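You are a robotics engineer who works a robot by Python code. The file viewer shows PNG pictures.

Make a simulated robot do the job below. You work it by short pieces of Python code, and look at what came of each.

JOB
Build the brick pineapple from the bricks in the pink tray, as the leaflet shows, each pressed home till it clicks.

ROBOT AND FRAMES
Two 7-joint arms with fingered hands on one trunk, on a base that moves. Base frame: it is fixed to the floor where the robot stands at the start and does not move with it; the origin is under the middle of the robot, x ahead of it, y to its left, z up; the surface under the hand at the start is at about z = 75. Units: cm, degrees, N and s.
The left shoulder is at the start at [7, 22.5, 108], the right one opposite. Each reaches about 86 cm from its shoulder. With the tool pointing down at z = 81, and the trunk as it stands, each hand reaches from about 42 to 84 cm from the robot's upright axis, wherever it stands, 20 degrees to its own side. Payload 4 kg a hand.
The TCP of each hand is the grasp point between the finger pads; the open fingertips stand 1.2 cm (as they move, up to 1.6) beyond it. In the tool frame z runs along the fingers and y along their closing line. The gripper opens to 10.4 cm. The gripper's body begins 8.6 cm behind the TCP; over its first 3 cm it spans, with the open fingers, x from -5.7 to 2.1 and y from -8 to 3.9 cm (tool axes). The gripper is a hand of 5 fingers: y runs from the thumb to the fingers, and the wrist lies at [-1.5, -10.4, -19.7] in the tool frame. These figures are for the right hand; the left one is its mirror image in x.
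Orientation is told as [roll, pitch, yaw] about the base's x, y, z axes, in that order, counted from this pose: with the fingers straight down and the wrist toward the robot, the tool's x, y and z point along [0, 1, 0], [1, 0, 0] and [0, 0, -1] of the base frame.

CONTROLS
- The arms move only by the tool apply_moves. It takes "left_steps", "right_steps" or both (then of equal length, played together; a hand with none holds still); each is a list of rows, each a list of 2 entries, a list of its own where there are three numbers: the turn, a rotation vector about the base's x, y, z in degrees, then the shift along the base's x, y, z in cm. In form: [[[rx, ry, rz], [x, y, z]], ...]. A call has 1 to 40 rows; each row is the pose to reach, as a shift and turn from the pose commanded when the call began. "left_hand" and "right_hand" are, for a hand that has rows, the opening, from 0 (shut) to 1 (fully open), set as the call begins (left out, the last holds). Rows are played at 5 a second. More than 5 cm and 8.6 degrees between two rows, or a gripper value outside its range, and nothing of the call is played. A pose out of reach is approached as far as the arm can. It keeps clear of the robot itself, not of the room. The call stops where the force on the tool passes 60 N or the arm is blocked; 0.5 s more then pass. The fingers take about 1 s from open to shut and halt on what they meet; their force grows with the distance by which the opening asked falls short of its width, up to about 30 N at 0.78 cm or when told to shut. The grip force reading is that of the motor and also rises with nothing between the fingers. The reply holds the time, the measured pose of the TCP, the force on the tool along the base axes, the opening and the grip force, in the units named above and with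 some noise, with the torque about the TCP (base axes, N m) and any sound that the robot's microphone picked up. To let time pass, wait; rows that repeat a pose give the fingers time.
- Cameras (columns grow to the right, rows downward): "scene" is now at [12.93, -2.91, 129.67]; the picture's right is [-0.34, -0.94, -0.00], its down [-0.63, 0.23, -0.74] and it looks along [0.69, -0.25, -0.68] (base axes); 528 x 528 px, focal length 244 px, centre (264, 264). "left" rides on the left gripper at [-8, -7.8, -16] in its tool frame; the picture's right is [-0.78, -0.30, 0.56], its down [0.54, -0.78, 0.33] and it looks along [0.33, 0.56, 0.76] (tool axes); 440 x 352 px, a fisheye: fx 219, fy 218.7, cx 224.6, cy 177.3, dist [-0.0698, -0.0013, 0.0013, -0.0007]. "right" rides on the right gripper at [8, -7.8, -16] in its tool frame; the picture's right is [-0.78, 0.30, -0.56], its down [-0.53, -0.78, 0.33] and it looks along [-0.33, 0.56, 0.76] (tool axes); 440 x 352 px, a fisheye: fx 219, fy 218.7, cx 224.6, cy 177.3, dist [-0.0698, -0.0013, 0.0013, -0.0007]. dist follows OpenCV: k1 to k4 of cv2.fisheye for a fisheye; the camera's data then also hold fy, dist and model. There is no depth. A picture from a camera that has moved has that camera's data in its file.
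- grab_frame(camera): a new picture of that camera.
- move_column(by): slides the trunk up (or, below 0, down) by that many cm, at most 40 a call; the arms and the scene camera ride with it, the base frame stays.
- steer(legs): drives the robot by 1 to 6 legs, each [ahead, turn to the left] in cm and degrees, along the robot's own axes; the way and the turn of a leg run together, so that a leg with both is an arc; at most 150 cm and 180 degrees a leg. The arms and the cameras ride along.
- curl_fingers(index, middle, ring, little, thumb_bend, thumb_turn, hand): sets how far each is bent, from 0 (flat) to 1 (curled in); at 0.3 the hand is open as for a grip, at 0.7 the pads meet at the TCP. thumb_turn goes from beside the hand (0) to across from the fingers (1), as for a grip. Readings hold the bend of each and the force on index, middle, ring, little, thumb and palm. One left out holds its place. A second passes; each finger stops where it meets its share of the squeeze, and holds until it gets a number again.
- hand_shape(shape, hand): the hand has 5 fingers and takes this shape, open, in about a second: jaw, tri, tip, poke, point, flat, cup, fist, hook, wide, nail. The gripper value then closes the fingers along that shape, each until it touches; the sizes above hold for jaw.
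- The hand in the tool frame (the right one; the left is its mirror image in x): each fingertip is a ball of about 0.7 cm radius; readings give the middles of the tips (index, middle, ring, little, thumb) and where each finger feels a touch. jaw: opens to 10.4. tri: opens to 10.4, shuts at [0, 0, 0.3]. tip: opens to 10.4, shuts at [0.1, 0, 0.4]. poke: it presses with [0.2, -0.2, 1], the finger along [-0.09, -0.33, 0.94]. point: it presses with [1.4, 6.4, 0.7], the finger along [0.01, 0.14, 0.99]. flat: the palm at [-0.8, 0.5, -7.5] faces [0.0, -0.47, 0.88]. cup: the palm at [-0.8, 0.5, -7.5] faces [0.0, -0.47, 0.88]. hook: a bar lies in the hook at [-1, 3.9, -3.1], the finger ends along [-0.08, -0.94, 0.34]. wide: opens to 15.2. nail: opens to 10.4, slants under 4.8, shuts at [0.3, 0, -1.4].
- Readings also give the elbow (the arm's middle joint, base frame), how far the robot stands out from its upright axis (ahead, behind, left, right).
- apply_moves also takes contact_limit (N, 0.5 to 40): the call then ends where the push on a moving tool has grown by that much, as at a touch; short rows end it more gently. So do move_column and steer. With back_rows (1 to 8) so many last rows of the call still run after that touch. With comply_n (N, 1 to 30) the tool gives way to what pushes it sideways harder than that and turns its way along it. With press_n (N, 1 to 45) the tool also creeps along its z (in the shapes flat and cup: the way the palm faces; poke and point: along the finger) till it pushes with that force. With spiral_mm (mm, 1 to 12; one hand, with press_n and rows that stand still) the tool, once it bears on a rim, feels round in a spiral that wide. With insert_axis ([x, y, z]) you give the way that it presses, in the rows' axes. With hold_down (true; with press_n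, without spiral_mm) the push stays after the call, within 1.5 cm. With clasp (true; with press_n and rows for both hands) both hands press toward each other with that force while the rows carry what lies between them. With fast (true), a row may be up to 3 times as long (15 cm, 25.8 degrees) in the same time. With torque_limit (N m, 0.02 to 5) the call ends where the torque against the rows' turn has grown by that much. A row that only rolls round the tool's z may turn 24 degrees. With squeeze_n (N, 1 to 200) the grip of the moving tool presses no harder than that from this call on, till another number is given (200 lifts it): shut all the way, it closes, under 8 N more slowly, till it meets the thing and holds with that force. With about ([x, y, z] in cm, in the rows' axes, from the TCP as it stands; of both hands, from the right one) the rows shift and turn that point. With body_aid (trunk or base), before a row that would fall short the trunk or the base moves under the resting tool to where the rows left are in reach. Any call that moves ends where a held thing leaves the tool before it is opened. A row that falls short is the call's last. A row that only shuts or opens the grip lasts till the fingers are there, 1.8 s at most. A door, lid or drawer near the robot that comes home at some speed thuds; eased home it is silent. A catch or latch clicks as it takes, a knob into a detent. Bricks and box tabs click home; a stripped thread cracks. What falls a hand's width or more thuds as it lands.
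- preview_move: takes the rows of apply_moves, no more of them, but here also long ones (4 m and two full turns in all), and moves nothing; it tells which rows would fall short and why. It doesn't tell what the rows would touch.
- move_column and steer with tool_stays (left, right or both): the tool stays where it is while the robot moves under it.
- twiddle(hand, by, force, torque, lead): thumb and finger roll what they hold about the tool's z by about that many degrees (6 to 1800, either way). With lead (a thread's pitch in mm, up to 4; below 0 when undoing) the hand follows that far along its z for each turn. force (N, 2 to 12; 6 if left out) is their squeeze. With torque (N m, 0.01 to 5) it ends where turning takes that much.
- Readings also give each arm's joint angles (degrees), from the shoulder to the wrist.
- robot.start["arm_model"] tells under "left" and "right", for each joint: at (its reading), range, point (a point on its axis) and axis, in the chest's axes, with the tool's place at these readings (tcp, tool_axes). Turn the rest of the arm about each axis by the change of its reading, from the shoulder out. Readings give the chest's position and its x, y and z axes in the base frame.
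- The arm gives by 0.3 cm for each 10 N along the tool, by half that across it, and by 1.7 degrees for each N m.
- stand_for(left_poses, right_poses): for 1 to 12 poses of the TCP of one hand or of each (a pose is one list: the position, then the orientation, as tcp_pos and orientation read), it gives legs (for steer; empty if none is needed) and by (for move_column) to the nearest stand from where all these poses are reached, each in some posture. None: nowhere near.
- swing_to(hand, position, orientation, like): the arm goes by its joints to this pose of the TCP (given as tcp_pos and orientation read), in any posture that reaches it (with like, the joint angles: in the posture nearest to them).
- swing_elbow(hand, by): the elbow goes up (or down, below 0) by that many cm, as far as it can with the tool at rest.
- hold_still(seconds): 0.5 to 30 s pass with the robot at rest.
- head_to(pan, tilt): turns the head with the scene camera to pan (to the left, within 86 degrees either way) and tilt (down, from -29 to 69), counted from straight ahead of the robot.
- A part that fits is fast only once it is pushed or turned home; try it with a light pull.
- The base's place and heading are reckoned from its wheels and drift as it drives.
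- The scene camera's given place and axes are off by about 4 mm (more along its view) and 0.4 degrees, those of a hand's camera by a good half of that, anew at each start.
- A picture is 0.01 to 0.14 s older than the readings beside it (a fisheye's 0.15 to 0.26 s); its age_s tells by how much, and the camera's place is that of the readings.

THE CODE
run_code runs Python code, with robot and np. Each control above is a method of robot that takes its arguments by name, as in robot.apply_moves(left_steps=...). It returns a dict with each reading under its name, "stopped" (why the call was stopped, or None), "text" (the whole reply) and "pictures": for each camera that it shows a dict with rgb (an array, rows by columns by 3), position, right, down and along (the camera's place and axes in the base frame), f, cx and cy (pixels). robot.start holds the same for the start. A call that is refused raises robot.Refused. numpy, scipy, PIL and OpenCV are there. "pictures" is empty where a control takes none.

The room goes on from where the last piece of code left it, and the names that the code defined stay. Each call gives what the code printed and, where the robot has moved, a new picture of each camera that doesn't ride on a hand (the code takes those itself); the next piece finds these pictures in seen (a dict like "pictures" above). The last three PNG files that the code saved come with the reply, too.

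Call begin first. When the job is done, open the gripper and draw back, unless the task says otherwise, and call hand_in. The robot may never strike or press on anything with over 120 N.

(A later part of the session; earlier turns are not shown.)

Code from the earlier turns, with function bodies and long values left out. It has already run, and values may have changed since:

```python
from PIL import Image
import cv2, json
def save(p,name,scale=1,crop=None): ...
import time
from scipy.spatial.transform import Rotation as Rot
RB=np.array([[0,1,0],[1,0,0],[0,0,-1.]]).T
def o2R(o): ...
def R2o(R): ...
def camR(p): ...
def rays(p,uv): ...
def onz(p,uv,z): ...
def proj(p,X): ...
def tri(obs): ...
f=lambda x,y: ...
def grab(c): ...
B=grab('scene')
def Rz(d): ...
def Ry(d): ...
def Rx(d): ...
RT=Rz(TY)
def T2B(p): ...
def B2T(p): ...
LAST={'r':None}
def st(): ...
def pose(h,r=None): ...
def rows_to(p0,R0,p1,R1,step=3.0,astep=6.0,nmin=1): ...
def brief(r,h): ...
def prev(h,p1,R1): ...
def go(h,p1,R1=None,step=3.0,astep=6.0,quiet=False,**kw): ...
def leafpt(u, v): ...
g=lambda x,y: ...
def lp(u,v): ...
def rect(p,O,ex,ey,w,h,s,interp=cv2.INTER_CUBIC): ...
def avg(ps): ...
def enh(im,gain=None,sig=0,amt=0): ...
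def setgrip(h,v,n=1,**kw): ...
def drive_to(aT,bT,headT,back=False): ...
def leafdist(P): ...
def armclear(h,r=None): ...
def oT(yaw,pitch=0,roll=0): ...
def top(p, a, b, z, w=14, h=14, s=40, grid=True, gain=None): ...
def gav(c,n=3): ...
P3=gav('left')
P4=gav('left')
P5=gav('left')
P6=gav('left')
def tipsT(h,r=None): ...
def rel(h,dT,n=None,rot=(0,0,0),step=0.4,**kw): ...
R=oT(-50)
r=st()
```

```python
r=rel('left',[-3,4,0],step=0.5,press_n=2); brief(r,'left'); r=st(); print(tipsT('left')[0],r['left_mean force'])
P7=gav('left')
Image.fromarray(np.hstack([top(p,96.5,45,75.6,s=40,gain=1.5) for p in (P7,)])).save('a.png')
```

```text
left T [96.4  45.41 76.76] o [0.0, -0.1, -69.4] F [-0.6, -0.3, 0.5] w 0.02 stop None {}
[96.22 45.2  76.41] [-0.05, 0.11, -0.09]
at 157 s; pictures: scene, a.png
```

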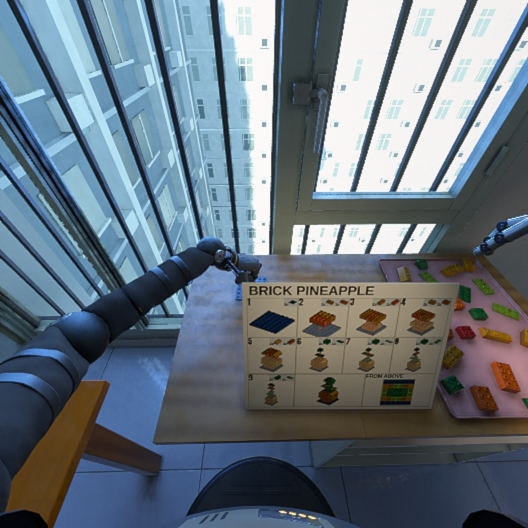

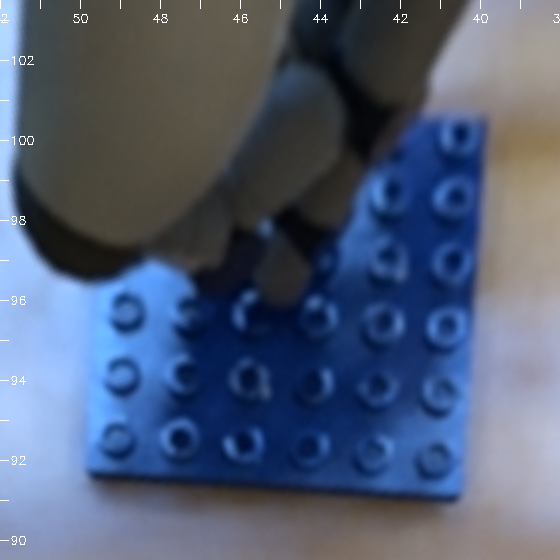

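```python
r=rel('left',[-3,8.5,0],step=0.6,press_n=2); brief(r,'left')
r=rel('left',[0,0,5],step=1.5); 
robot.hand_shape(shape='tri',hand='left'); st()
go('left',T2B([93,53.8,80.5]),oT(-4)); armclear('left'); r=st(); print(r['left_fingertips'])
P7=gav('left')
Image.fromarray(np.hstack([top(p,93,54,75.6,s=50,gain=1.5) for p in (P7,)])).save('a.png')
```

```text
left T [93.31 53.76 76.82] o [0.0, -0.2, -69.4] F [0.3, -0.6, 0.7] w 0.02 stop None {}
left T [92.8  53.68 80.68] o [0.0, 0.2, -23.2] F [-0.5, -0.7, 0.2] w 9.75 stop None {}
  err 0.29 0.2
left elbow [62.01 79.25 96.64] wrist [ 82.6   55.88 100.42] forearm-leaf 11.8 cam-leaf 9.6 hand-leaf 11.8 q [47.2, 29.0, -57.4, 94.0, 26.3, -74.3, 49.4]
[[-0.88, 5.37, 0.46], [0.83, 5.85, 0.44], [2.49, -0.76, -5.52], [3.6, -0.86, -6.2], [0.04, -5.89, 0.24]]
at 167 s; pictures: scene, a.png
```

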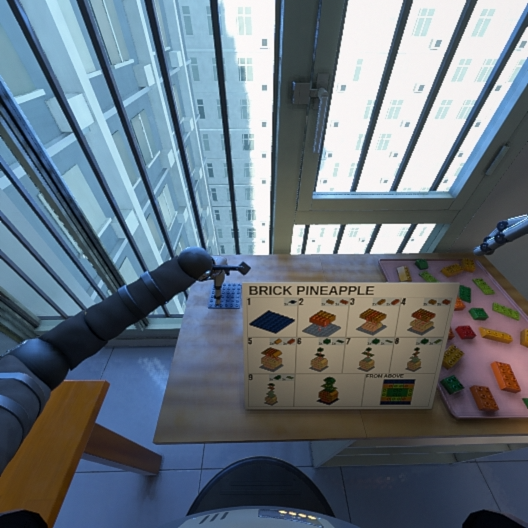

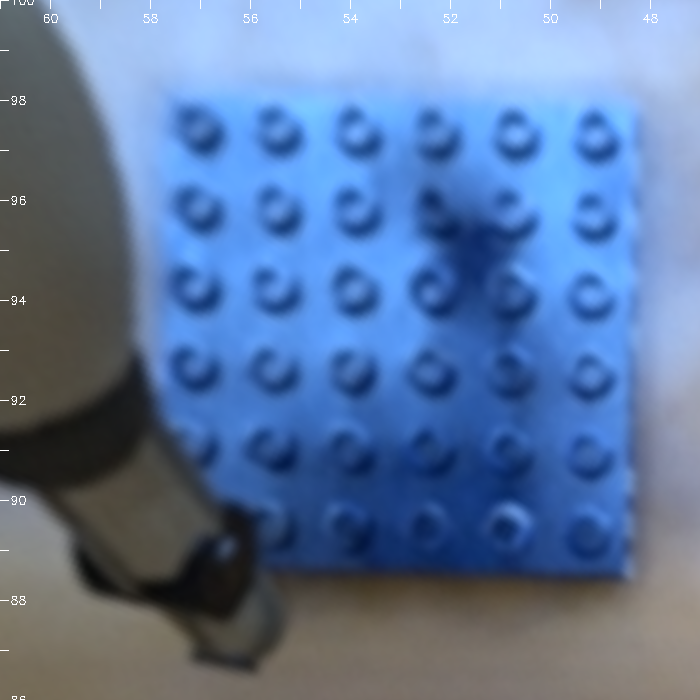

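```python
r=setgrip('left',0.9,2); print(r['left_width'],r['left_fingertips'])
r=setgrip('left',1,3); print(r['left_width'],r['left_fingertips'])
r=robot.hand_shape(shape='wide',hand='left'); print(r['left_width'],r['left_fingertips'])
for v in (0.8,0.72,0.63):
    r=setgrip('left',v,2); print(v,r['left_width'],r['left_fingertips'])
```

```text
9.54 [[-0.79, 4.99, 0.54], [0.95, 5.41, 0.37], [2.49, -0.76, -5.52], [3.6, -0.86, -6.2], [0.02, -5.4, 0.29]]
10.23 [[-0.95, 5.36, 0.39], [0.96, 5.79, 0.38], [2.49, -0.76, -5.52], [3.72, -0.82, -6.19], [0.05, -5.88, 0.21]]
15.04 [[-0.58, 8.16, -1.34], [1.1, 8.13, -1.26], [2.8, 7.46, -1.26], [4.57, 7.06, -2.89], [0.05, -8.25, -1.56]]
0.8 12.25 [[-0.61, 6.71, -0.19], [1.12, 6.83, -0.08], [2.82, 6.85, -0.46], [4.38, 6.6, -2.56], [0.01, -6.82, -0.34]]
0.72 8.82 [[-0.56, 5.29, 0.44], [1.17, 5.77, 0.3], [2.76, 6.26, -0.11], [4.25, 5.97, -2.08], [0.04, -4.63, 0.47]]
0.63 9.46 [[-0.6, 5.51, 0.34], [1.11, 5.45, 0.4], [2.79, 5.55, -0.13], [4.25, 5.41, -1.74], [-0.03, -5.64, 0.16]]
at 176 s; pictures: scene
```

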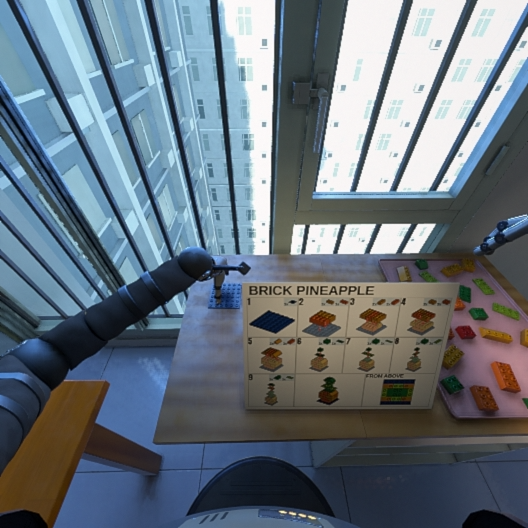

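```python
r=setgrip('left',0.76,5); print(r['left_width'],r['left_fingertips'])
R=oT(-1.5,pitch=-1.0)
go('left',T2B([93.3,52.8,77.6]),R,step=1,contact_limit=3); armclear('left')
r=rel('left',[0,0,-2.4],step=0.15,contact_limit=2); brief(r,'left'); r=st(); print(tipsT('left'),r['left_mean force'],r['left_finger forces'])
P7=gav('left'); save({'rgb':enh(P7['rgb'],1.4)},'l.png',4,(150,110,350,310))
```

```text
11.34 [[-0.63, 6.16, 0.1], [1.13, 6.45, 0.09], [2.71, 6.64, -0.3], [4.31, 6.16, -2.24], [-0.06, -6.69, -0.2]]
left T [93.31 52.88 77.54] o [-0.1, -0.9, -21.0] F [0.0, -0.4, 0.8] w 11.34 stop None {}
  err 0.1 0.2
left elbow [61.75 77.67 95.19] wrist [82.65 54.73 97.07] forearm-leaf 11.7 cam-leaf 11.6 hand-leaf 11.7 q [44.8, 26.3, -58.4, 90.1, 21.1, -71.2, 52.6]
left T [93.39 52.83 75.75] o [-0.1, -1.0, -20.9] F [0.2, 0.2, 1.8] w 11.2 stop stopped in row 15 (left hand): the force on the tool changed by as much as was asked; the commanded pose now lies on the row's line, as far along as the tool got {}
[[ 99.67  52.03  75.8 ]
 [ 99.88  53.77  75.81]
 [100.11  55.34  76.2 ]
 [ 99.64  56.96  78.13]
 [ 86.84  53.    75.75]] [-0.12, 0.1, 1.99] [0.0, 1.5, 0.0, 0.0, 0.5, 0.0]
at 184 s; pictures: scene, l.png
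```

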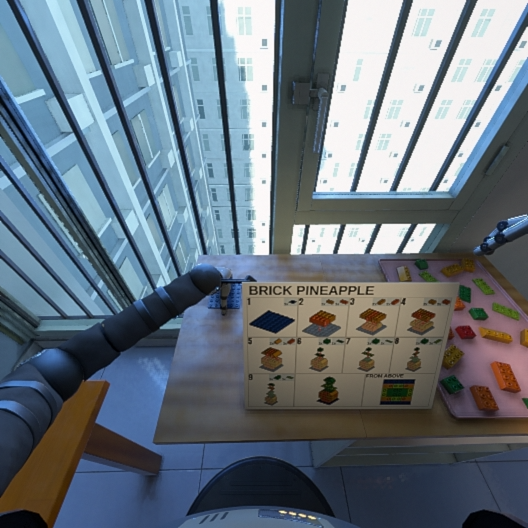

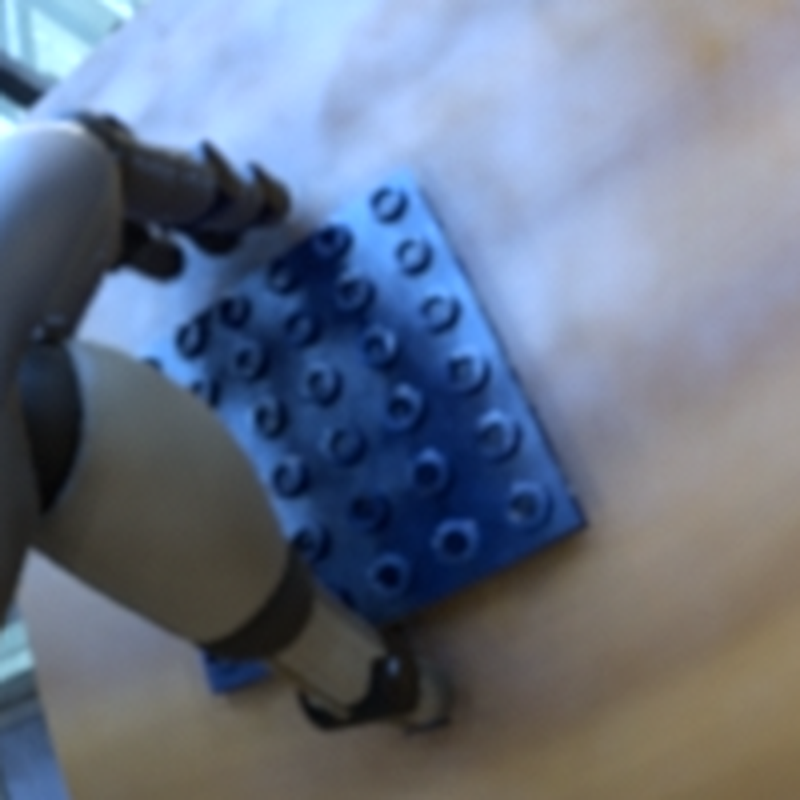

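```python
r=rel('left',[0,0,0.33],n=2)
r=setgrip('left',0.5,6,squeeze_n=10); brief(r,'left'); print(tipsT('left'),r['left_finger forces'],r['left_gripper_force'])
P8=gav('left',2)
r=rel('left',[0,0,2],step=0.4); brief(r,'left'); r=st(); print(tipsT('left'),r['left_finger forces'],r['left_mean force'])
P9=gav('left',2)
Image.fromarray(np.hstack([cv2.resize(enh(p['rgb'][110:310,150:350],1.4),(600,600),interpolation=cv2.INTER_CUBIC) for p in (P8,P9)])).save('a.png')
```

```text
left T [93.5  52.96 76.13] o [-0.1, -0.9, -21.0] F [1.4, 0.4, 2.3] w 8.58 stop None {}
[[98.19 52.11 75.9 ]
 [98.49 53.89 75.76]
 [98.13 55.6  76.21]
 [97.9  57.03 77.49]
 [87.74 53.12 75.85]] [4.1, 1.1, 0.9, 0.0, 5.5, 0.0] 4.4
left T [93.41 52.78 77.45] o [-0.1, -0.8, -21.0] F [-0.2, 0.6, -0.6] w 7.61 stop stopped in row 5 (left hand): the held thing left the tool; the commanded pose is now the measured one {}
[[97.89 52.02 77.1 ]
 [97.94 53.79 77.12]
 [98.11 55.43 77.52]
 [97.95 56.85 78.76]
 [88.99 52.96 77.15]] [0.0, 0.1, 0.0, 0.0, 0.1, 0.0] [0.08, -0.34, -0.05]
at 189 s; pictures: scene, a.png
```

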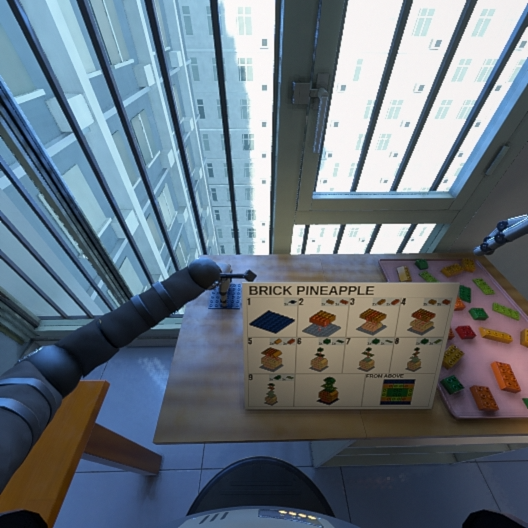

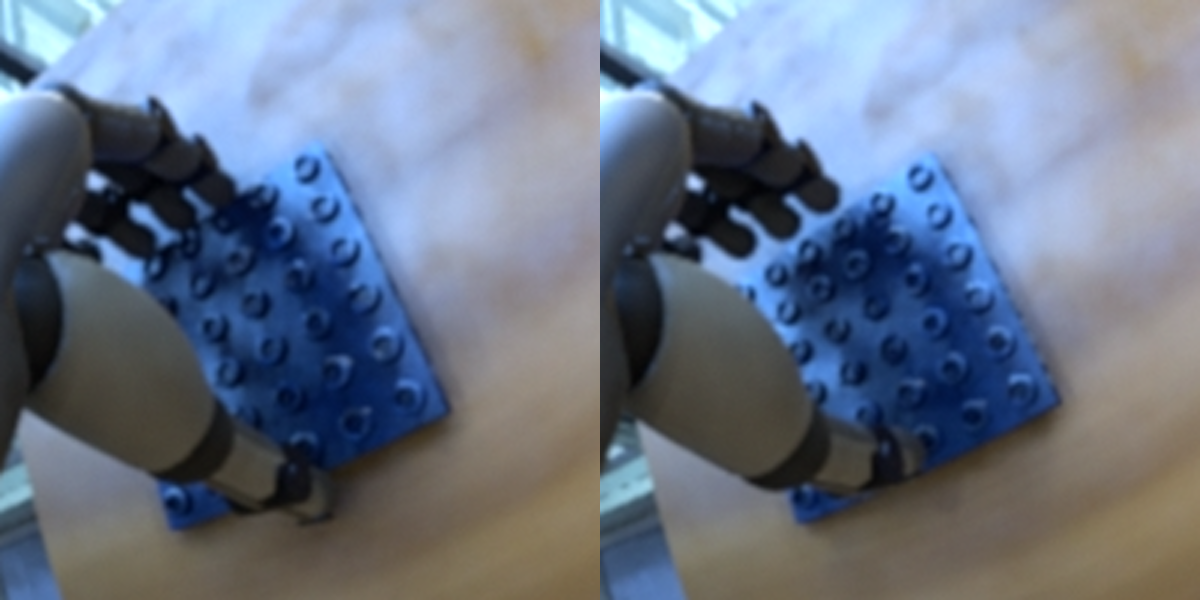

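```python
r=setgrip('left',0.76,3,squeeze_n=200)
rel('left',[0,0,6],step=1.5); robot.hand_shape(shape='tri',hand='left'); st()
go('left',T2B([88,60,100]),oT(0))
go('left',T2B([80,62,114]),oT(0)); armclear('left')
r=robot.move_column(by=8); st()
print('blue cab floor',B2T(onz(B,[(380/1.5,482/1.5),(722/1.5,652/1.5)],0)))
print('wall corner',B2T(onz(B,[(310/1.5,495/1.5),(378/1.5,438/1.5)],0)))
print('blue cab top',B2T(onz(B,[(372/1.5,337/1.5),(790/1.5,440/1.5)],85)))
```

```text
left T [88.16 60.12 99.99] o [-0.3, -0.3, -19.4] F [0.2, -0.1, -0.2] w 9.55 stop None {}
  err 0.19 0.4
left T [ 79.92  61.86 114.14] o [0.2, 0.3, -19.2] F [0.5, -0.5, 0.7] w 9.55 stop None {}
  err 0.22 0.4
left elbow [ 61.45  89.23 118.83] wrist [ 69.62  63.27 133.9 ] forearm-leaf 37.2 cam-leaf 29.9 hand-leaf 20.5 q [94.4, 51.3, -58.5, 121.3, 75.4, -104.7, 63.0]
blue cab floor [[  95.87 -117.19    0.  ]
 [ -42.83 -116.68    0.  ]]
wall corner [[ 118.78  -90.55    0.  ]
 [ 119.25 -146.75    0.  ]]
blue cab top [[  86.19 -102.46   85.  ]
 [ -23.54 -104.29   85.  ]]
at 199 s; pictures: scene
```

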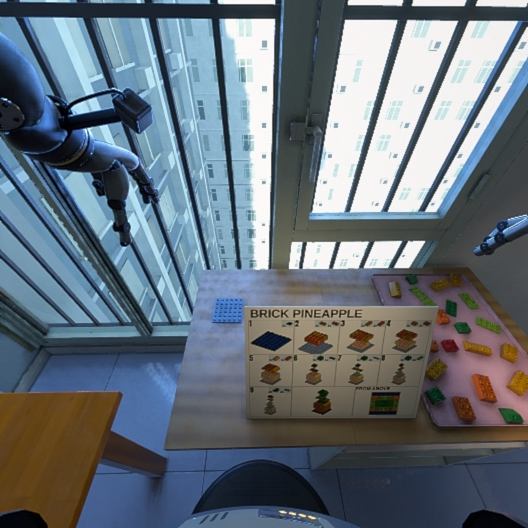

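```python
r=robot.steer(legs=[[-14,0]])
r=drive_to(18,-20,0)
robot.head_to(pan=0,tilt=45)
print(r['left_tcp_pos'],r['right_tcp_pos'],r['chest position'])
S3=gav('scene'); 
Image.fromarray(top(S3,84.5,-18,76.5,w=42,h=56,s=20,gain=1.2)).save('a.png')
```

```text
[[0, -89.96619306197923], [62.256759627132006, 0], [0, 90.36619306197923]]
at T [ 18.87 -20.63] 2.3000000000000007 None [54.9, 27.0, 54.7, 59.4]
[62.44, -20.82, 122.02] [35.2, -70.79, 120.15] [11.37, -25.85, 124.03]
at 217 s; pictures: scene, a.png
```

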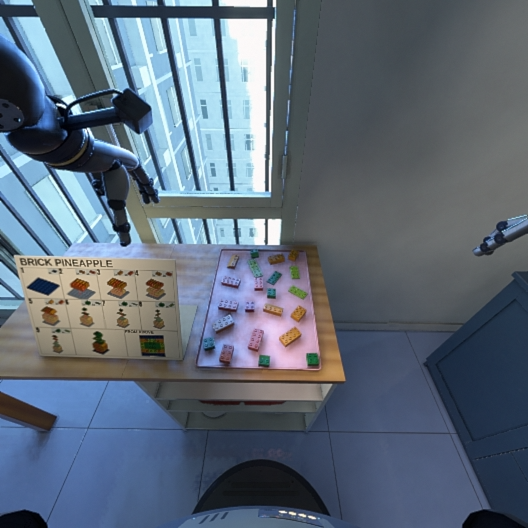

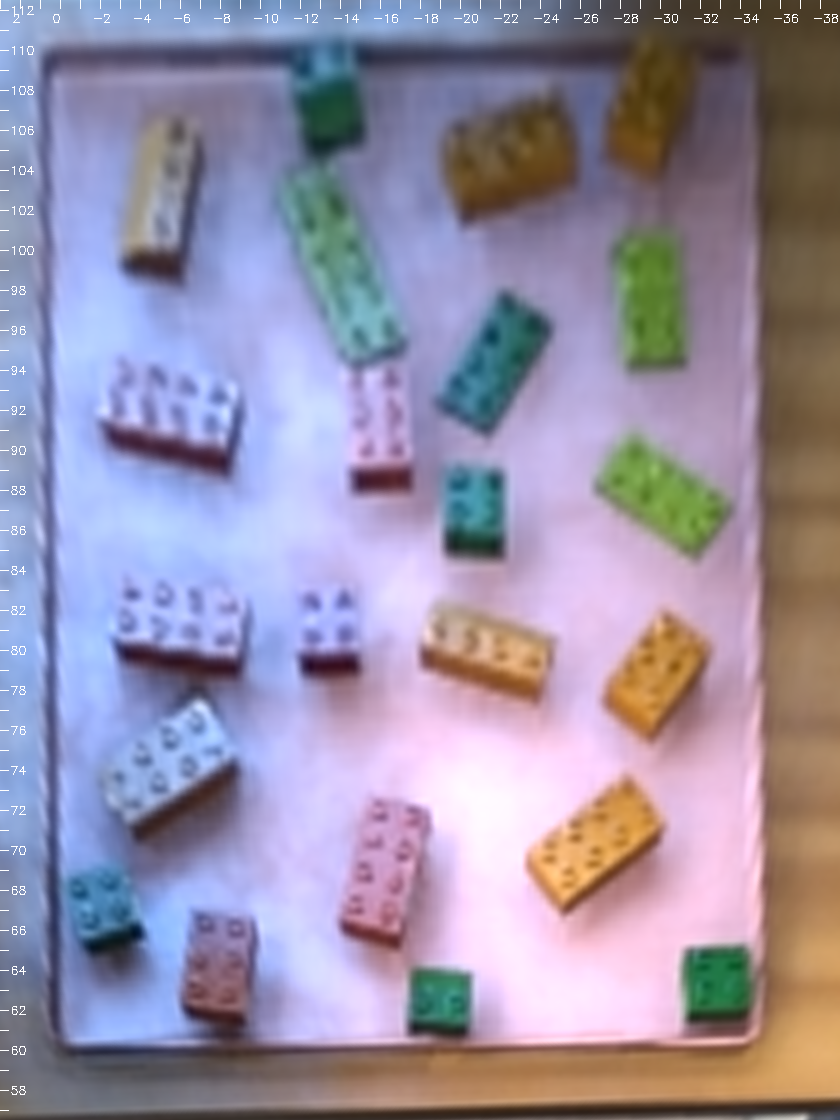

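```python
import os; print(os.cpu_count())
r=robot.move_column(by=-10); st()
robot.hand_shape(shape='tri',hand='right'); st()
go('right',T2B([70,-32,98]),oT(10))
go('right',T2B([72,-27,85]),oT(10)); armclear('right'); st()
Q=gav('right'); save({'rgb':enh(Q['rgb'],1.0)},'r.png',4,(40,60,340,330))
armclear('left')
```

```text
2
right T [ 70.16 -32.17  97.9 ] o [0.0, 0.0, -9.2] F [-0.4, -0.3, 0.9] w 9.85 stop None {}
  err 0.26 0.1
right T [ 71.27 -28.86  89.72] o [-0.1, 0.0, -9.1] F [-0.1, -0.1, 0.0] w 9.85 stop None {}
  err 5.12 0.2
right elbow [ 54.03 -58.41 124.14] wrist [ 61.3  -32.14 109.42] forearm-leaf 39.2 cam-leaf 29.3 hand-leaf 32.3 q [-66.6, 146.7, 53.4, 118.7, 53.9, -54.9, 93.1]
left elbow [ 46.12  28.2  116.89] wrist [ 55.49   2.2  131.73] forearm-leaf 33.6 cam-leaf 33.4 hand-leaf 14.7 q [95.2, 51.7, -59.5, 121.3, 75.8, -104.0, 63.2]
at 229 s; pictures: scene, r.png
```

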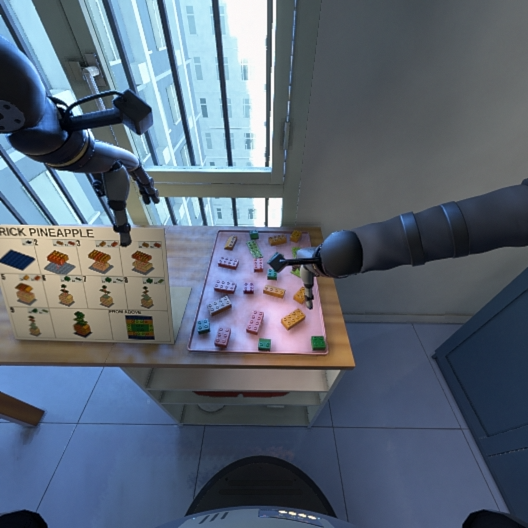

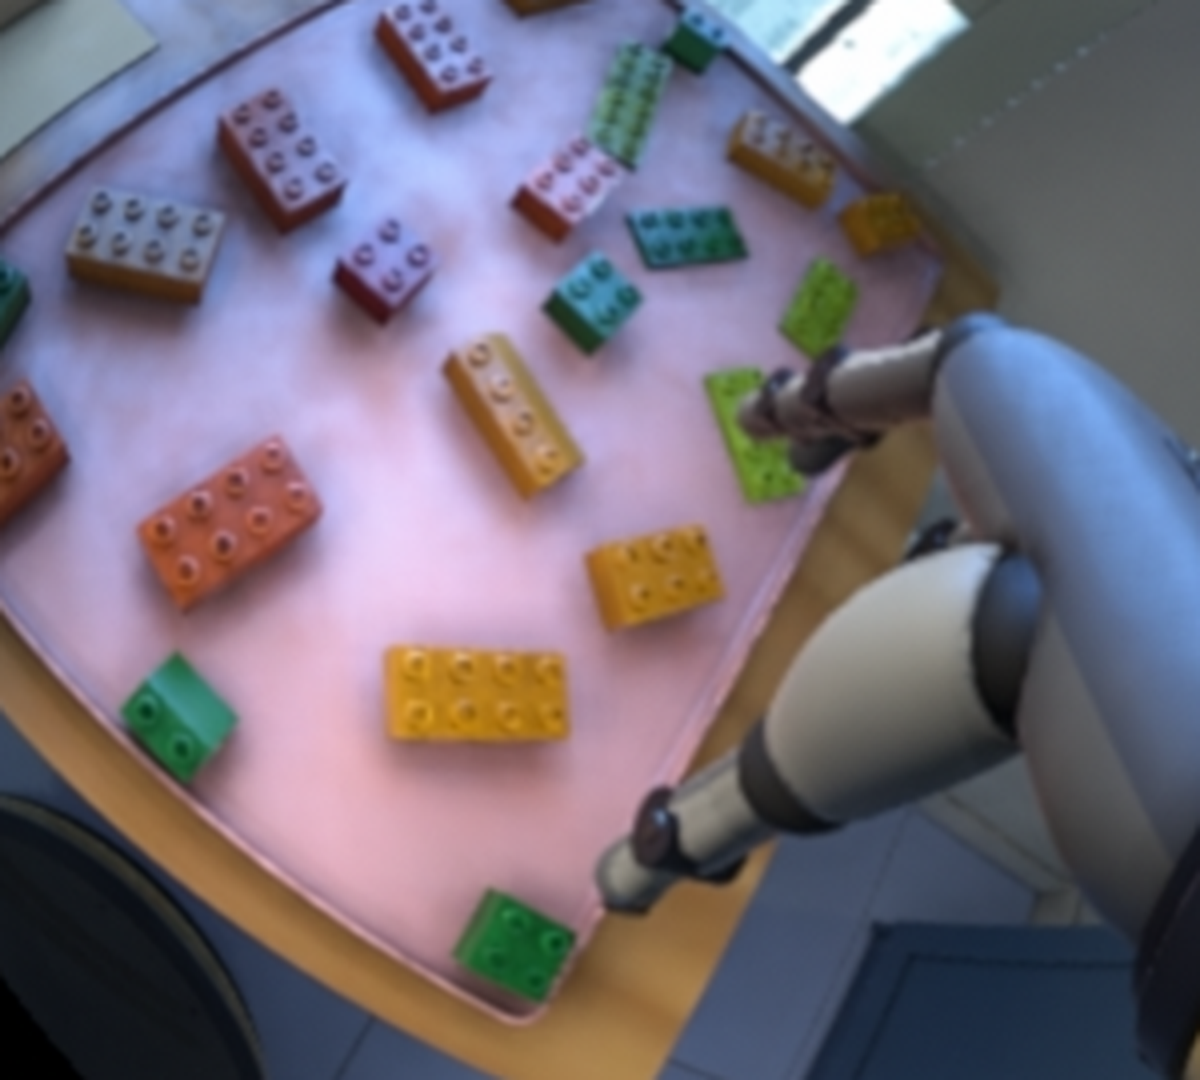

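```python
AM=robot.start['arm_model']
def fk(h,q):
    m=AM[h]; R=np.eye(3); t=np.zeros(3); pts=[]
    for i in range(7):
        pt=R@np.array(m['point'][i])+t; ax=R@np.array(m['axis'][i]); ax/=np.linalg.norm(ax); pts.append(pt)
        Q=Rot.from_rotvec(ax*np.radians(q[i]-m['at'][i])).as_matrix()
        R=Q@R; t=Q@(t-pt)+pt
    return R@np.array(m['tcp'])+t, R@np.array(m['tool_axes']).T, np.array(pts)
print(fk('left',[45,26,-58,90,21,-71,52])[:2],fk('right',[45,26,-58,90,21,-71,52])[:2])
go('right',T2B([72,-36,100]),oT(10))
r=robot.swing_elbow(hand='right',by=-25); LAST['r']=r; print(r['stopped']); armclear('right')
```

```text
(array([ 61.15,  10.76, -37.99]), array([[ 0.03,  1.  ,  0.02],
       [ 1.  , -0.03, -0.01],
       [-0.01,  0.03, -1.  ]])) (array([ 61.15, -10.74, -37.99]), array([[-0.03,  1.  ,  0.02],
       [ 1.  ,  0.03,  0.01],
       [ 0.01,  0.02, -1.  ]]))
right T [ 71.91 -35.98 100.08] o [0.0, 0.0, -9.1] F [0.1, -0.4, 0.4] w 9.85 stop None {}
  err 0.12 0.2
None
right elbow [ 48.28 -67.17 121.87] wrist [ 61.96 -39.25 119.81] forearm-leaf 48.4 cam-leaf 38.2 hand-leaf 39.4 q [-66.5, 127.7, 73.3, 119.9, 70.1, -66.6, 65.4]
at 233 s; pictures: scene
```

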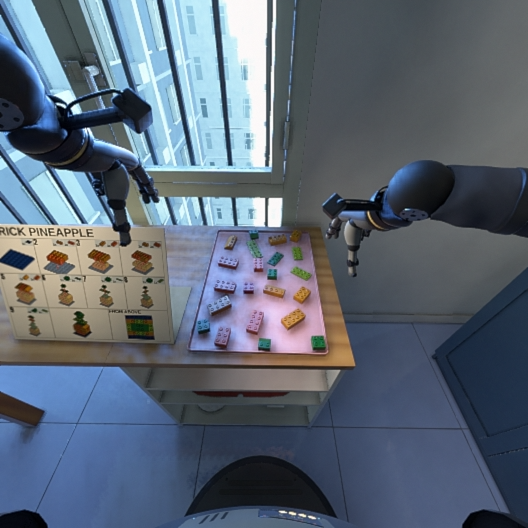

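```python
go('right',T2B([68,-50,108]),oT(0))
def swing(h,pT,R,like):
    r=robot.swing_to(hand=h,position=list(map(float,T2B(pT))),orientation=list(map(float,R2o(R))),like=list(map(float,like))); LAST['r']=r; brief(r,h); armclear(h); return r
r=swing('right',[70,-48,106],oT(0),[75,45,-55,115,60,-95,55])
```

```text
right T [ 67.98 -50.13 108.06] o [0.3, -0.1, -19.5] F [0.2, 0.1, 0.1] w 9.85 stop None {}
  err 0.14 0.4
right T [ 69.97 -48.15 106.03] o [0.0, 0.1, -19.2] F [0.2, -0.5, -0.1] w 9.85 stop None {}
right elbow [ 43.54 -71.42 110.71] wrist [ 59.6  -49.67 125.75] forearm-leaf 60.5 cam-leaf 50.0 hand-leaf 52.0 q [73.2, 64.5, -45.7, 120.5, 68.4, -95.7, 48.1]
at 242 s; pictures: scene
```

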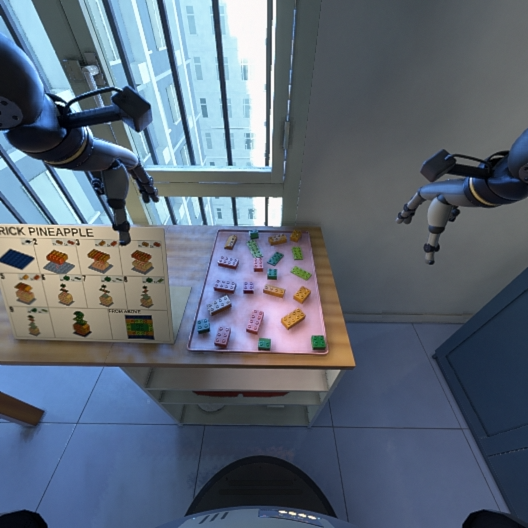

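```python
def view(h,n=2):
    r=st(); p=gav(h,n); p['cam']=h; p['tcp']=pose(h); p['tips']=np.array(r[h+'_fingertips']) if h!='scene' else None; p['q']=r[h+'_joint angles']; return p
CR=[]
for (a,b,z,yaw,pit,rol) in [(74,-30,92,0,0,0),(72,-28,83,0,0,0),(72,-28,83,-35,0,0),(74,-24,83,40,0,0),(76,-20,83,85,0,0),(80,-18,84,115,0,0),(86,-24,83,60,0,0),(90,-28,83,10,0,0),(86,-30,86,10,15,0),(78,-28,86,10,0,18),(78,-26,86,30,-18,0),(76,-24,86,30,0,-18),(72,-20,83,20,0,0)]:
    R=RT@Rx(rol)@Ry(pit)@Rz(yaw)@RB
    r=go('right',T2B([a,b,z]),R,quiet=True,contact_limit=None) if False else go('right',T2B([a,b,z]),R,quiet=True)
    CR.append(view('right')); print((a,b,z,yaw),CR[-1]['q'],B2T(r['right_elbow']))
Image.fromarray(np.vstack([np.hstack([enh(p['rgb'],1.0) for p in CR[i:i+3]]) for i in (0,3,6,9)])).save('a.png')
```

```text
(74, -30, 92, 0) [65.0, 35.3, -64.1, 113.9, 39.9, -94.5, 66.7] [ 53.49 -59.39 102.91]
(72, -28, 83, 0) [56.2, 33.7, -71.4, 113.0, 28.1, -88.2, 72.6] [ 51.48 -58.48  98.54]
(72, -28, 83, -35) [54.6, 21.6, -68.6, 105.6, 21.5, -113.6, 98.4] [ 53.5  -52.42  96.62]
(74, -24, 83, 40) [61.3, 35.5, -73.4, 103.6, 50.0, -61.3, 29.7] [ 52.58 -59.39 101.64]
(76, -20, 83, 85) [66.9, 25.0, -73.0, 78.3, 90.1, -61.4, -38.7] [ 55.94 -53.74 102.47]
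(80, -18, 84, 115) [73.5, 4.7, -69.5, 39.1, 101.8, -83.7, -83.6] [ 59.02 -42.23 105.28]
(86, -24, 83, 60) [71.1, 22.7, -75.1, 63.1, 85.4, -53.9, -24.4] [ 57.08 -52.69 104.46]
(90, -28, 83, 10) [72.8, 22.4, -80.2, 68.0, 49.3, -58.6, 44.5] [ 57.44 -52.2  105.15]
(86, -30, 86, 10) [76.6, 23.9, -77.8, 66.8, 65.6, -71.1, 35.9] [ 57.79 -53.26 107.5 ]
(78, -28, 86, 10) [64.1, 43.4, -74.7, 104.2, 46.8, -55.2, 63.8] [ 50.91 -63.15 103.31]
(78, -26, 86, 30) [66.0, 39.6, -82.0, 110.0, 24.4, -57.6, 52.4] [ 52.4  -61.41 103.27]
(76, -24, 86, 30) [76.8, 24.3, -85.6, 97.3, 48.0, -80.3, 41.8] [ 57.78 -53.37 107.1 ]
(72, -20, 83, 20) [66.5, 27.4, -83.1, 106.6, 36.3, -73.7, 63.8] [ 55.09 -55.19 102.26]
at 284 s; pictures: scene, a.png
```

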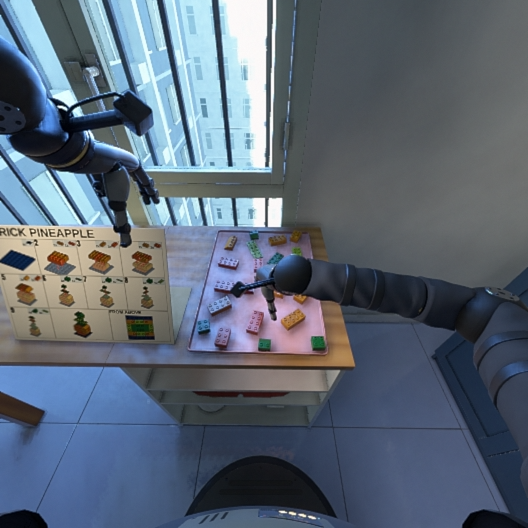

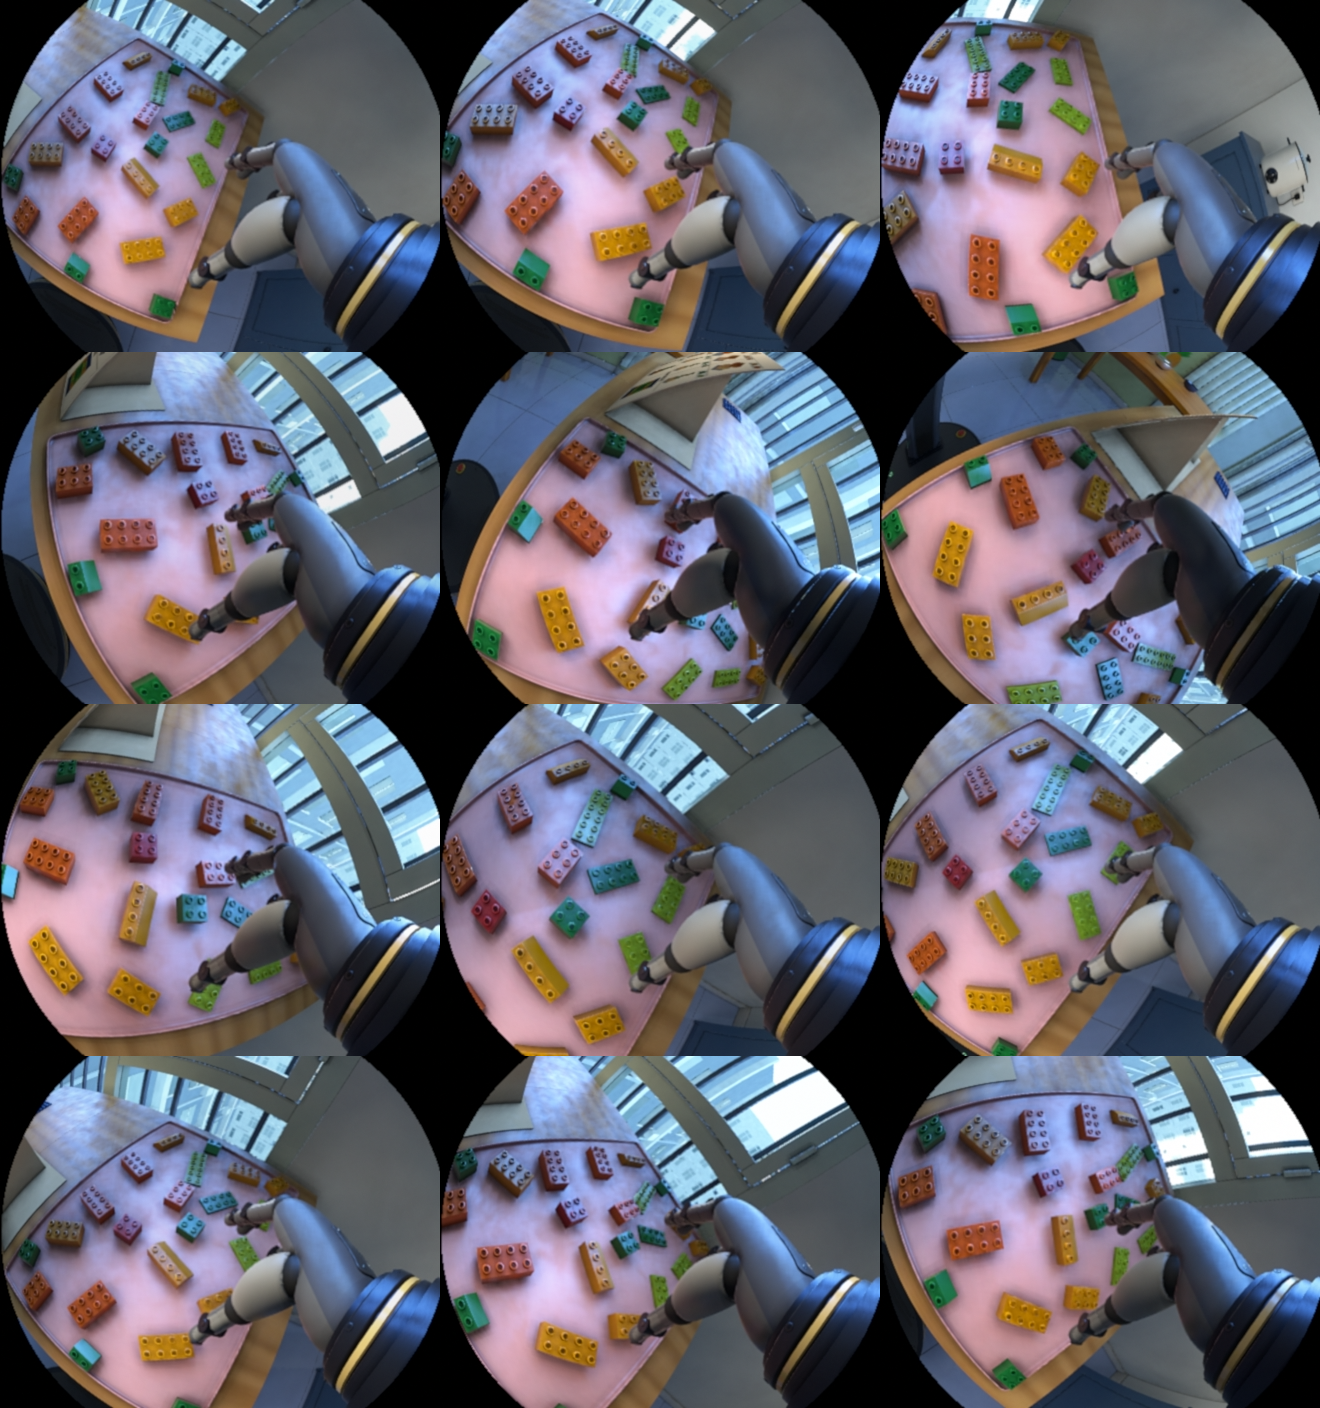

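```python
from scipy.ndimage import map_coordinates
from scipy.optimize import least_squares
import copy
PITCH=1.6; HB=1.92; HP=0.32; SH=0.42; SR=0.47; LIP=0.3
class Bk:
    def __init__(s,name,nx,ny,kind,p=(0,0,0),yaw=0):
        s.name=name;s.nx=nx;s.ny=ny;s.kind=kind;s.p=np.array(p,float);s.R=Rz(yaw); s.build()
    @property
    def h(s): return HP if s.kind=='plate' else HB
    @property
    def yaw(s): return np.degrees(np.arctan2(s.R[1,0],s.R[0,0]))
    def build(s):
        X=s.nx*PITCH/2-0.01;Y=s.ny*PITCH/2-0.01;H=s.h
        prof=[(-Y,0),(Y,0),(Y,H),(-Y,H)] if s.kind!='slope' else [(-Y,0),(Y,0),(Y,LIP),(0,H),(-Y,H)]
        E=[];pl=[((1,0,0),X),((-1,0,0),X)];n=len(prof)
        for i in range(n):
            (y0,z0),(y1,z1)=prof[i],prof[(i+1)%n]
            nn=np.array([0,z1-z0,-(y1-y0)]);nn/=np.linalg.norm(nn);pl.append((nn,nn@[0,y0,z0]))
            E+=[((X,y0,z0),(X,y1,z1)),((-X,y0,z0),(-X,y1,z1)),((-X,y0,z0),(X,y0,z0))]
        s.N=np.array([p[0] for p in pl],float);s.D=np.array([p[1] for p in pl]);s.E=np.array(E,float)
        P=[];T=[];I=[]
        for k,(e0,e1) in enumerate(s.E):
            L=np.linalg.norm(e1-e0)
            if L<0.7: continue
            for t in np.linspace(0.25,L-0.25,int(L/0.22)): P.append(e0+(e1-e0)*t/L);T.append((e1-e0)/L);I.append(k)
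        s.P=np.array(P);s.T=np.array(T);s.I=np.array(I)
        s.S=np.array([((i-(s.nx-1)/2)*PITCH,(j-(s.ny-1)/2)*PITCH) for i in range(s.nx) for j in range(s.ny) if s.kind!='slope' or j==0])
    def W(s,P): return P@s.R.T+s.p
    def blocks(s,P,C,own=False,grow=0.0):
        # is the segment P->C blocked by this brick
        o=(P-s.p)@s.R; c=(C-s.p)@s.R; d=c-o; d/=np.linalg.norm(d,axis=1)[:,None]
        g=-0.015 if own else grow
        num=(s.D+g)[None]-o@s.N.T; den=d@s.N.T
        with np.errstate(divide='ignore',invalid='ignore'): t=num/den
        t0=np.where(den<0,t,-1e9).max(1); t1=np.where(den>0,t,1e9).min(1)
        bl=(t1>np.maximum(t0,0.0))
        for zz in (s.h+0.05,s.h+SH/2,s.h+SH):
            t=(zz-o[:,2])/d[:,2]; q=o[:,:2]+d[:,:2]*t[:,None]
            bl|=(t>-0.3)&(np.linalg.norm(q[:,None]-s.S[None],axis=2).min(1)<SR+0.08)
        return bl
CAL={'left':np.zeros(6),'right':np.zeros(6),'scene':np.zeros(6)}
def camT(v,cal=None):
    cal=CAL[v['cam']] if cal is None else cal
    if '_R' not in v: v['_R']=RT.T@camR(v); v['_p']=B2T(v['position'])
    R=v['_R']; d=v.get('dc',np.zeros(6))+cal
    return v['_p']+R@d[:3], R@Rot.from_rotvec(np.radians(d[3:])).as_matrix()
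def prj(v,X,cal=None):
    p,R=camT(v,cal); c=(np.atleast_2d(X)-p)@R
    if v.get('model')=='fisheye':
        r=np.hypot(c[:,0],c[:,1])+1e-12; th=np.arctan2(r,c[:,2]); k=v['dist']; t2=th*th
        td=th*(1+t2*(k[0]+t2*(k[1]+t2*(k[2]+t2*k[3]))))
        return np.c_[v['f']*td*c[:,0]/r+v['cx']+PPO[0],v['fy']*td*c[:,1]/r+v['cy']+PPO[1]]
    return c[:,:2]/np.maximum(c[:,2:],1e-3)*v['f']+[v['cx']+PPO[0],v['cy']+PPO[1]]
PPO=np.array([-0.5,-0.5])
def handmask(v):
    if 'mask' in v: return v['mask']
    Hh_,Ww=v['rgb'].shape[:2]; m=np.zeros((Hh_,Ww),np.uint8)
    if v['cam']!='scene':
        poly=np.array([(268,138),(292,138),(330,165),(372,208),(440,205),(440,352),(318,352),(312,300),(296,240),(262,262),(240,268),(222,240),(228,215),(262,188)],float)
        kn=np.array([(275,152),(275,170),(280,185),(285,190),(235,250)],float)
        if v['cam']=='left': poly[:,0]=449-poly[:,0]; kn[:,0]=449-kn[:,0]
        cv2.fillPoly(m,[poly.astype(np.int32)],1)
        p,R=v['tcp']; tp=prj(v,B2T(p+v['tips']@R.T))
        for i in range(5): cv2.line(m,tuple(tp[i].astype(int)),tuple(kn[i].astype(int)),1,26 if i==4 else 20)
        yy,xx=np.mgrid[:Hh_,:Ww]; m[np.hypot(xx-v['cx'],yy-v['cy'])>208]=1
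    m[:4]=1;m[-4:]=1;m[:,:4]=1;m[:,-4:]=1
    v['mask']=m; return m
def grads(v):
    if 'G' not in v:
        im=np.log(v['rgb'].astype(np.float32)+25) if False else v['rgb'].astype(np.float32)
        im=cv2.GaussianBlur(im,(0,0),0.5)
        lum=im.mean(2,keepdims=True); im=(im-lum)*1.6+lum*0.8
        v['G']=np.dstack([cv2.Scharr(im,cv2.CV_32F,1,0)/32,cv2.Scharr(im,cv2.CV_32F,0,1)/32])
    return v['G']
def gresp(v,uv,n):
    G=grads(v); sh=uv.shape[:-1]; U=uv.reshape(len(uv),-1,2).astype(np.float32)
    gx=cv2.remap(np.ascontiguousarray(G[...,:3]),U[...,0],U[...,1],cv2.INTER_CUBIC); gy=cv2.remap(np.ascontiguousarray(G[...,3:]),U[...,0],U[...,1],cv2.INTER_CUBIC)
    return gx*n[:,None,0:1]+gy*n[:,None,1:2]
def visible(v,b,others=()):
    C,_=camT(v); P=b.W(b.P); ok=~b.blocks(P,C,own=True)
    for o in others:
        if o is not b and np.linalg.norm(o.p-b.p)<16: ok&=~o.blocks(P,C,grow=-0.06)
    uv=prj(v,P); m=handmask(v); iu=np.round(uv).astype(int)
    ins=(iu[:,0]>=0)&(iu[:,0]<m.shape[1])&(iu[:,1]>=0)&(iu[:,1]<m.shape[0])
    ok&=ins; ok[ok]&=m[iu[ok,1],iu[ok,0]]==0
    t=prj(v,P+b.T@b.R.T*0.05)-uv; L=np.linalg.norm(t,axis=1); t/=L[:,None]+1e-9
    return ok,uv,np.c_[-t[:,1],t[:,0]]
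def match(v,b,others=(),rng=3.0,thr=3.0):
    ok,uv,n=visible(v,b,others)
    if ok.sum()<6: return None
    idx=np.where(ok)[0]; uv=uv[idx];n=n[idx]
    off=np.arange(-rng-0.5,rng+0.51,0.25)
    g=gresp(v,uv[:,None]+n[:,None]*off[None,:,None],n)
    same=(b.I[idx][:,None]==b.I[idx][None])&(np.abs(idx[:,None]-idx[None])<=1)
    g=np.einsum('ij,jkc->ikc',same/same.sum(1,keepdims=True),g)
    m=np.linalg.norm(g,axis=2)
    pk=np.zeros_like(m,bool); pk[:,1:-1]=(m[:,1:-1]>=m[:,:-2])&(m[:,1:-1]>m[:,2:])
    sc=m*pk*np.exp(-0.5*(off/(rng*0.8))**2); k=np.clip(sc.argmax(1),1,len(off)-2); ii=np.arange(len(k))
    a0,a1,a2=m[ii,k-1],m[ii,k],m[ii,k+1]; d=off[k]+0.25*np.clip(0.5*(a0-a2)/(a0-2*a1+a2-1e-9),-1,1)
    good=(sc[ii,k]>0)&(a1>thr)
    if good.sum()<5: return None
    return dict(v=v,b=b,idx=idx[good],n=n[good],uv=(uv+n*d[:,None])[good],w=np.minimum(1,np.sqrt(a1[good]/20)),d=d[good],nvis=len(idx))
def score(vs,b,cache):
    s=0
    for v,(idx,n) in zip(vs,cache):
        if len(idx)==0: continue
        uv=prj(v,b.W(b.P[idx])); s+=np.sqrt(np.linalg.norm(gresp(v,uv[:,None],n),axis=2)).sum()
    return s
def coarse(vs,b,others=(),dr=1.2,st_=0.2,dy=(-8,-4,0,4,8)):
    p0=b.p.copy();R0=b.R.copy();best=(-1,)
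    g=np.arange(-dr,dr+1e-6,st_); D=np.array([(x,y,0) for x in g for y in g])
    for y in dy:
        b.R=Rz(y)@R0; S=np.zeros(len(D))
        for v in vs:
            ok,uv,n=visible(v,b,others)
            if ok.sum()<6: continue
            P=b.W(b.P[ok]); U=prj(v,(P[:,None]+D[None]).reshape(-1,3)).reshape(len(P),len(D),2)
            S+=np.sqrt(np.linalg.norm(gresp(v,U,n[ok]),axis=2)).mean(0)*np.sqrt(ok.sum()/100)
        if S.max()>best[0]: best=(S.max(),D[S.argmax()],y)
    b.p=p0+best[1]; b.R=Rz(best[2])@R0; return best
def drawb(im,v,b,others=(),s=4,o=(0,0),col=(255,255,255),studs=True):
    ok,uv,n=visible(v,b,others)
    for q in uv[ok]: cv2.circle(im,(int((q[0]+.5-o[0])*s),int((q[1]+.5-o[1])*s)),1,col,-1)
    if studs:
        P=b.W(np.c_[b.S,np.full(len(b.S),b.h+SH)]); C,_=camT(v); vis=np.ones(len(P),bool)
        for ob in others:
            if ob is not b: vis&=~ob.blocks(P,C)
        for q in prj(v,P[vis]): cv2.circle(im,(int((q[0]+.5-o[0])*s),int((q[1]+.5-o[1])*s)),2,(255,0,255),-1)
def overlay(v,bs,others=None,s=3,crop=None,gain=1.1):
    x0,y0,x1,y1=crop or (0,0,v['rgb'].shape[1],v['rgb'].shape[0])
    im=cv2.resize(enh(v['rgb'][y0:y1,x0:x1],gain),None,fx=s,fy=s,interpolation=cv2.INTER_CUBIC)
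    for b in bs: drawb(im,v,b,bs if others is None else others,s,(x0,y0))
    return im
Z0=75.3
TR_={n:Bk(n,nx,ny,k,(a,b,Z0),y) for n,nx,ny,k,a,b,y in [
 ('O4a',4,2,'brick',68.8,-16.2,-14),('Y4a',4,2,'brick',70.2,-26.6,-52),('Y4b',4,2,'brick',73.9,-5.5,-55),('O4b',4,2,'brick',81.2,-6.0,84),('O4c',4,2,'brick',91.7,-5.5,76),
 ('Y4c',4,2,'brick',104.5,-22.3,-70),('Y3a',3,2,'brick',78.7,-29.6,-35),('Y3b',3,2,'brick',107.3,-29.3,-15),('O3a',3,2,'brick',64.1,-7.9,-8),('O3b',3,2,'brick',91.2,-15.8,2),
 ('R2',2,2,'brick',81,-13.4,0),('G2a',2,2,'brick',66.9,-2.2,15),('G2b',2,2,'brick',86.9,-20.5,0),('G2c',2,2,'brick',63.2,-32.6,0),('GSb',2,2,'slope',107.3,-13.2,100),('GSa',2,2,'slope',62.8,-18.8,-90),
 ('YSa',4,2,'slope',80.2,-21.2,-105),('YSb',4,2,'slope',102.5,-5,-10),('GP',4,2,'plate',95.3,-21.5,-35),('L4a',4,2,'plate',88.5,-30,55),('L4b',4,2,'plate',98.5,-29.3,0),('L6',6,2,'plate',100.3,-14,22)]}
ALL=list(TR_.values())
t0=time.time()
for b in ALL: print(b.name,coarse(CR,b,ALL,dr=1.4,st_=0.2),b.p,round(b.yaw,1))
print(time.time()-t0)
Image.fromarray(overlay(CR[1],ALL,s=4,crop=(0,20,300,340))).save('a.png')
Image.fromarray(overlay(CR[7],ALL,s=4,crop=(0,20,300,340))).save('b.png')
```

```text
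O4a (np.float64(67.72229766814533), array([-0., -1.,  0.]), 0) [ 68.8 -17.2  75.3] -14.0
Y4a (np.float64(76.7538974582352), array([-0.2, -1. ,  0. ]), 0) [ 70.  -27.6  75.3] -52.0
Y4b (np.float64(56.18250875230954), array([-0.2, -1. ,  0. ]), -4) [73.7 -6.5 75.3] -59.0
O4b (np.float64(64.67817968117635), array([-0.4, -1.2,  0. ]), -4) [80.8 -7.2 75.3] 80.0
O4c (np.float64(68.8297935818093), array([-0.4, -1.2,  0. ]), 0) [91.3 -6.7 75.3] 76.0
Y4c (np.float64(47.15986651277048), array([-0.2, -1.2,  0. ]), 0) [104.3 -23.5  75.3] -70.0
Y3a (np.float64(60.582480553521336), array([-0.2, -1.2,  0. ]), -4) [ 78.5 -30.8  75.3] -39.0
Y3b (np.float64(33.44110171620086), array([-0.4, -1.2,  0. ]), -8) [106.9 -30.5  75.3] -23.0
O3a (np.float64(42.17854804775104), array([-0.2, -1. ,  0. ]), 0) [63.9 -8.9 75.3] -8.0
O3b (np.float64(64.72032652994231), array([-0.4, -1. ,  0. ]), 4) [ 90.8 -16.8  75.3] 6.0
R2 (np.float64(57.645425584469436), array([-0.4, -1. ,  0. ]), 4) [ 80.6 -14.4  75.3] 4.0
G2a (np.float64(30.45086589897393), array([-0., -1.,  0.]), 0) [66.9 -3.2 75.3] 15.0
G2b (np.float64(55.922565350015084), array([-0.2, -1.2,  0. ]), 0) [ 86.7 -21.7  75.3] 0.0
G2c (np.float64(47.63144972235216), array([-0. , -1.2,  0. ]), 4) [ 63.2 -33.8  75.3] 4.0
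GSb (np.float64(57.33955947743158), array([-0.2, -1.2,  0. ]), 4) [107.1 -14.4  75.3] 104.0
GSa (np.float64(60.33058770080642), array([-0.4, -1.2,  0. ]), -4) [ 62.4 -20.   75.3] -94.0
YSa (np.float64(77.5956667263393), array([-0. , -1.2,  0. ]), 0) [ 80.2 -22.4  75.3] -105.0
YSb (np.float64(66.23597242681366), array([-0.4, -0.8,  0. ]), 0) [102.1  -5.8  75.3] -10.0
GP (np.float64(62.1848455635221), array([-0.6, -1.2,  0. ]), 4) [ 94.7 -22.7  75.3] -31.0
L4a (np.float64(54.78583838620698), array([-0.4, -1.2,  0. ]), 0) [ 88.1 -31.2  75.3] 55.0
L4b (np.float64(43.753605509917186), array([-0.8, -1.4,  0. ]), 4) [ 97.7 -30.7  75.3] 4.0
L6 (np.float64(62.08441142906978), array([-0.8, -1. ,  0. ]), 4) [ 99.5 -15.   75.3] 26.0
12.697205305099487
at 284 s; pictures: a.png, b.png
```

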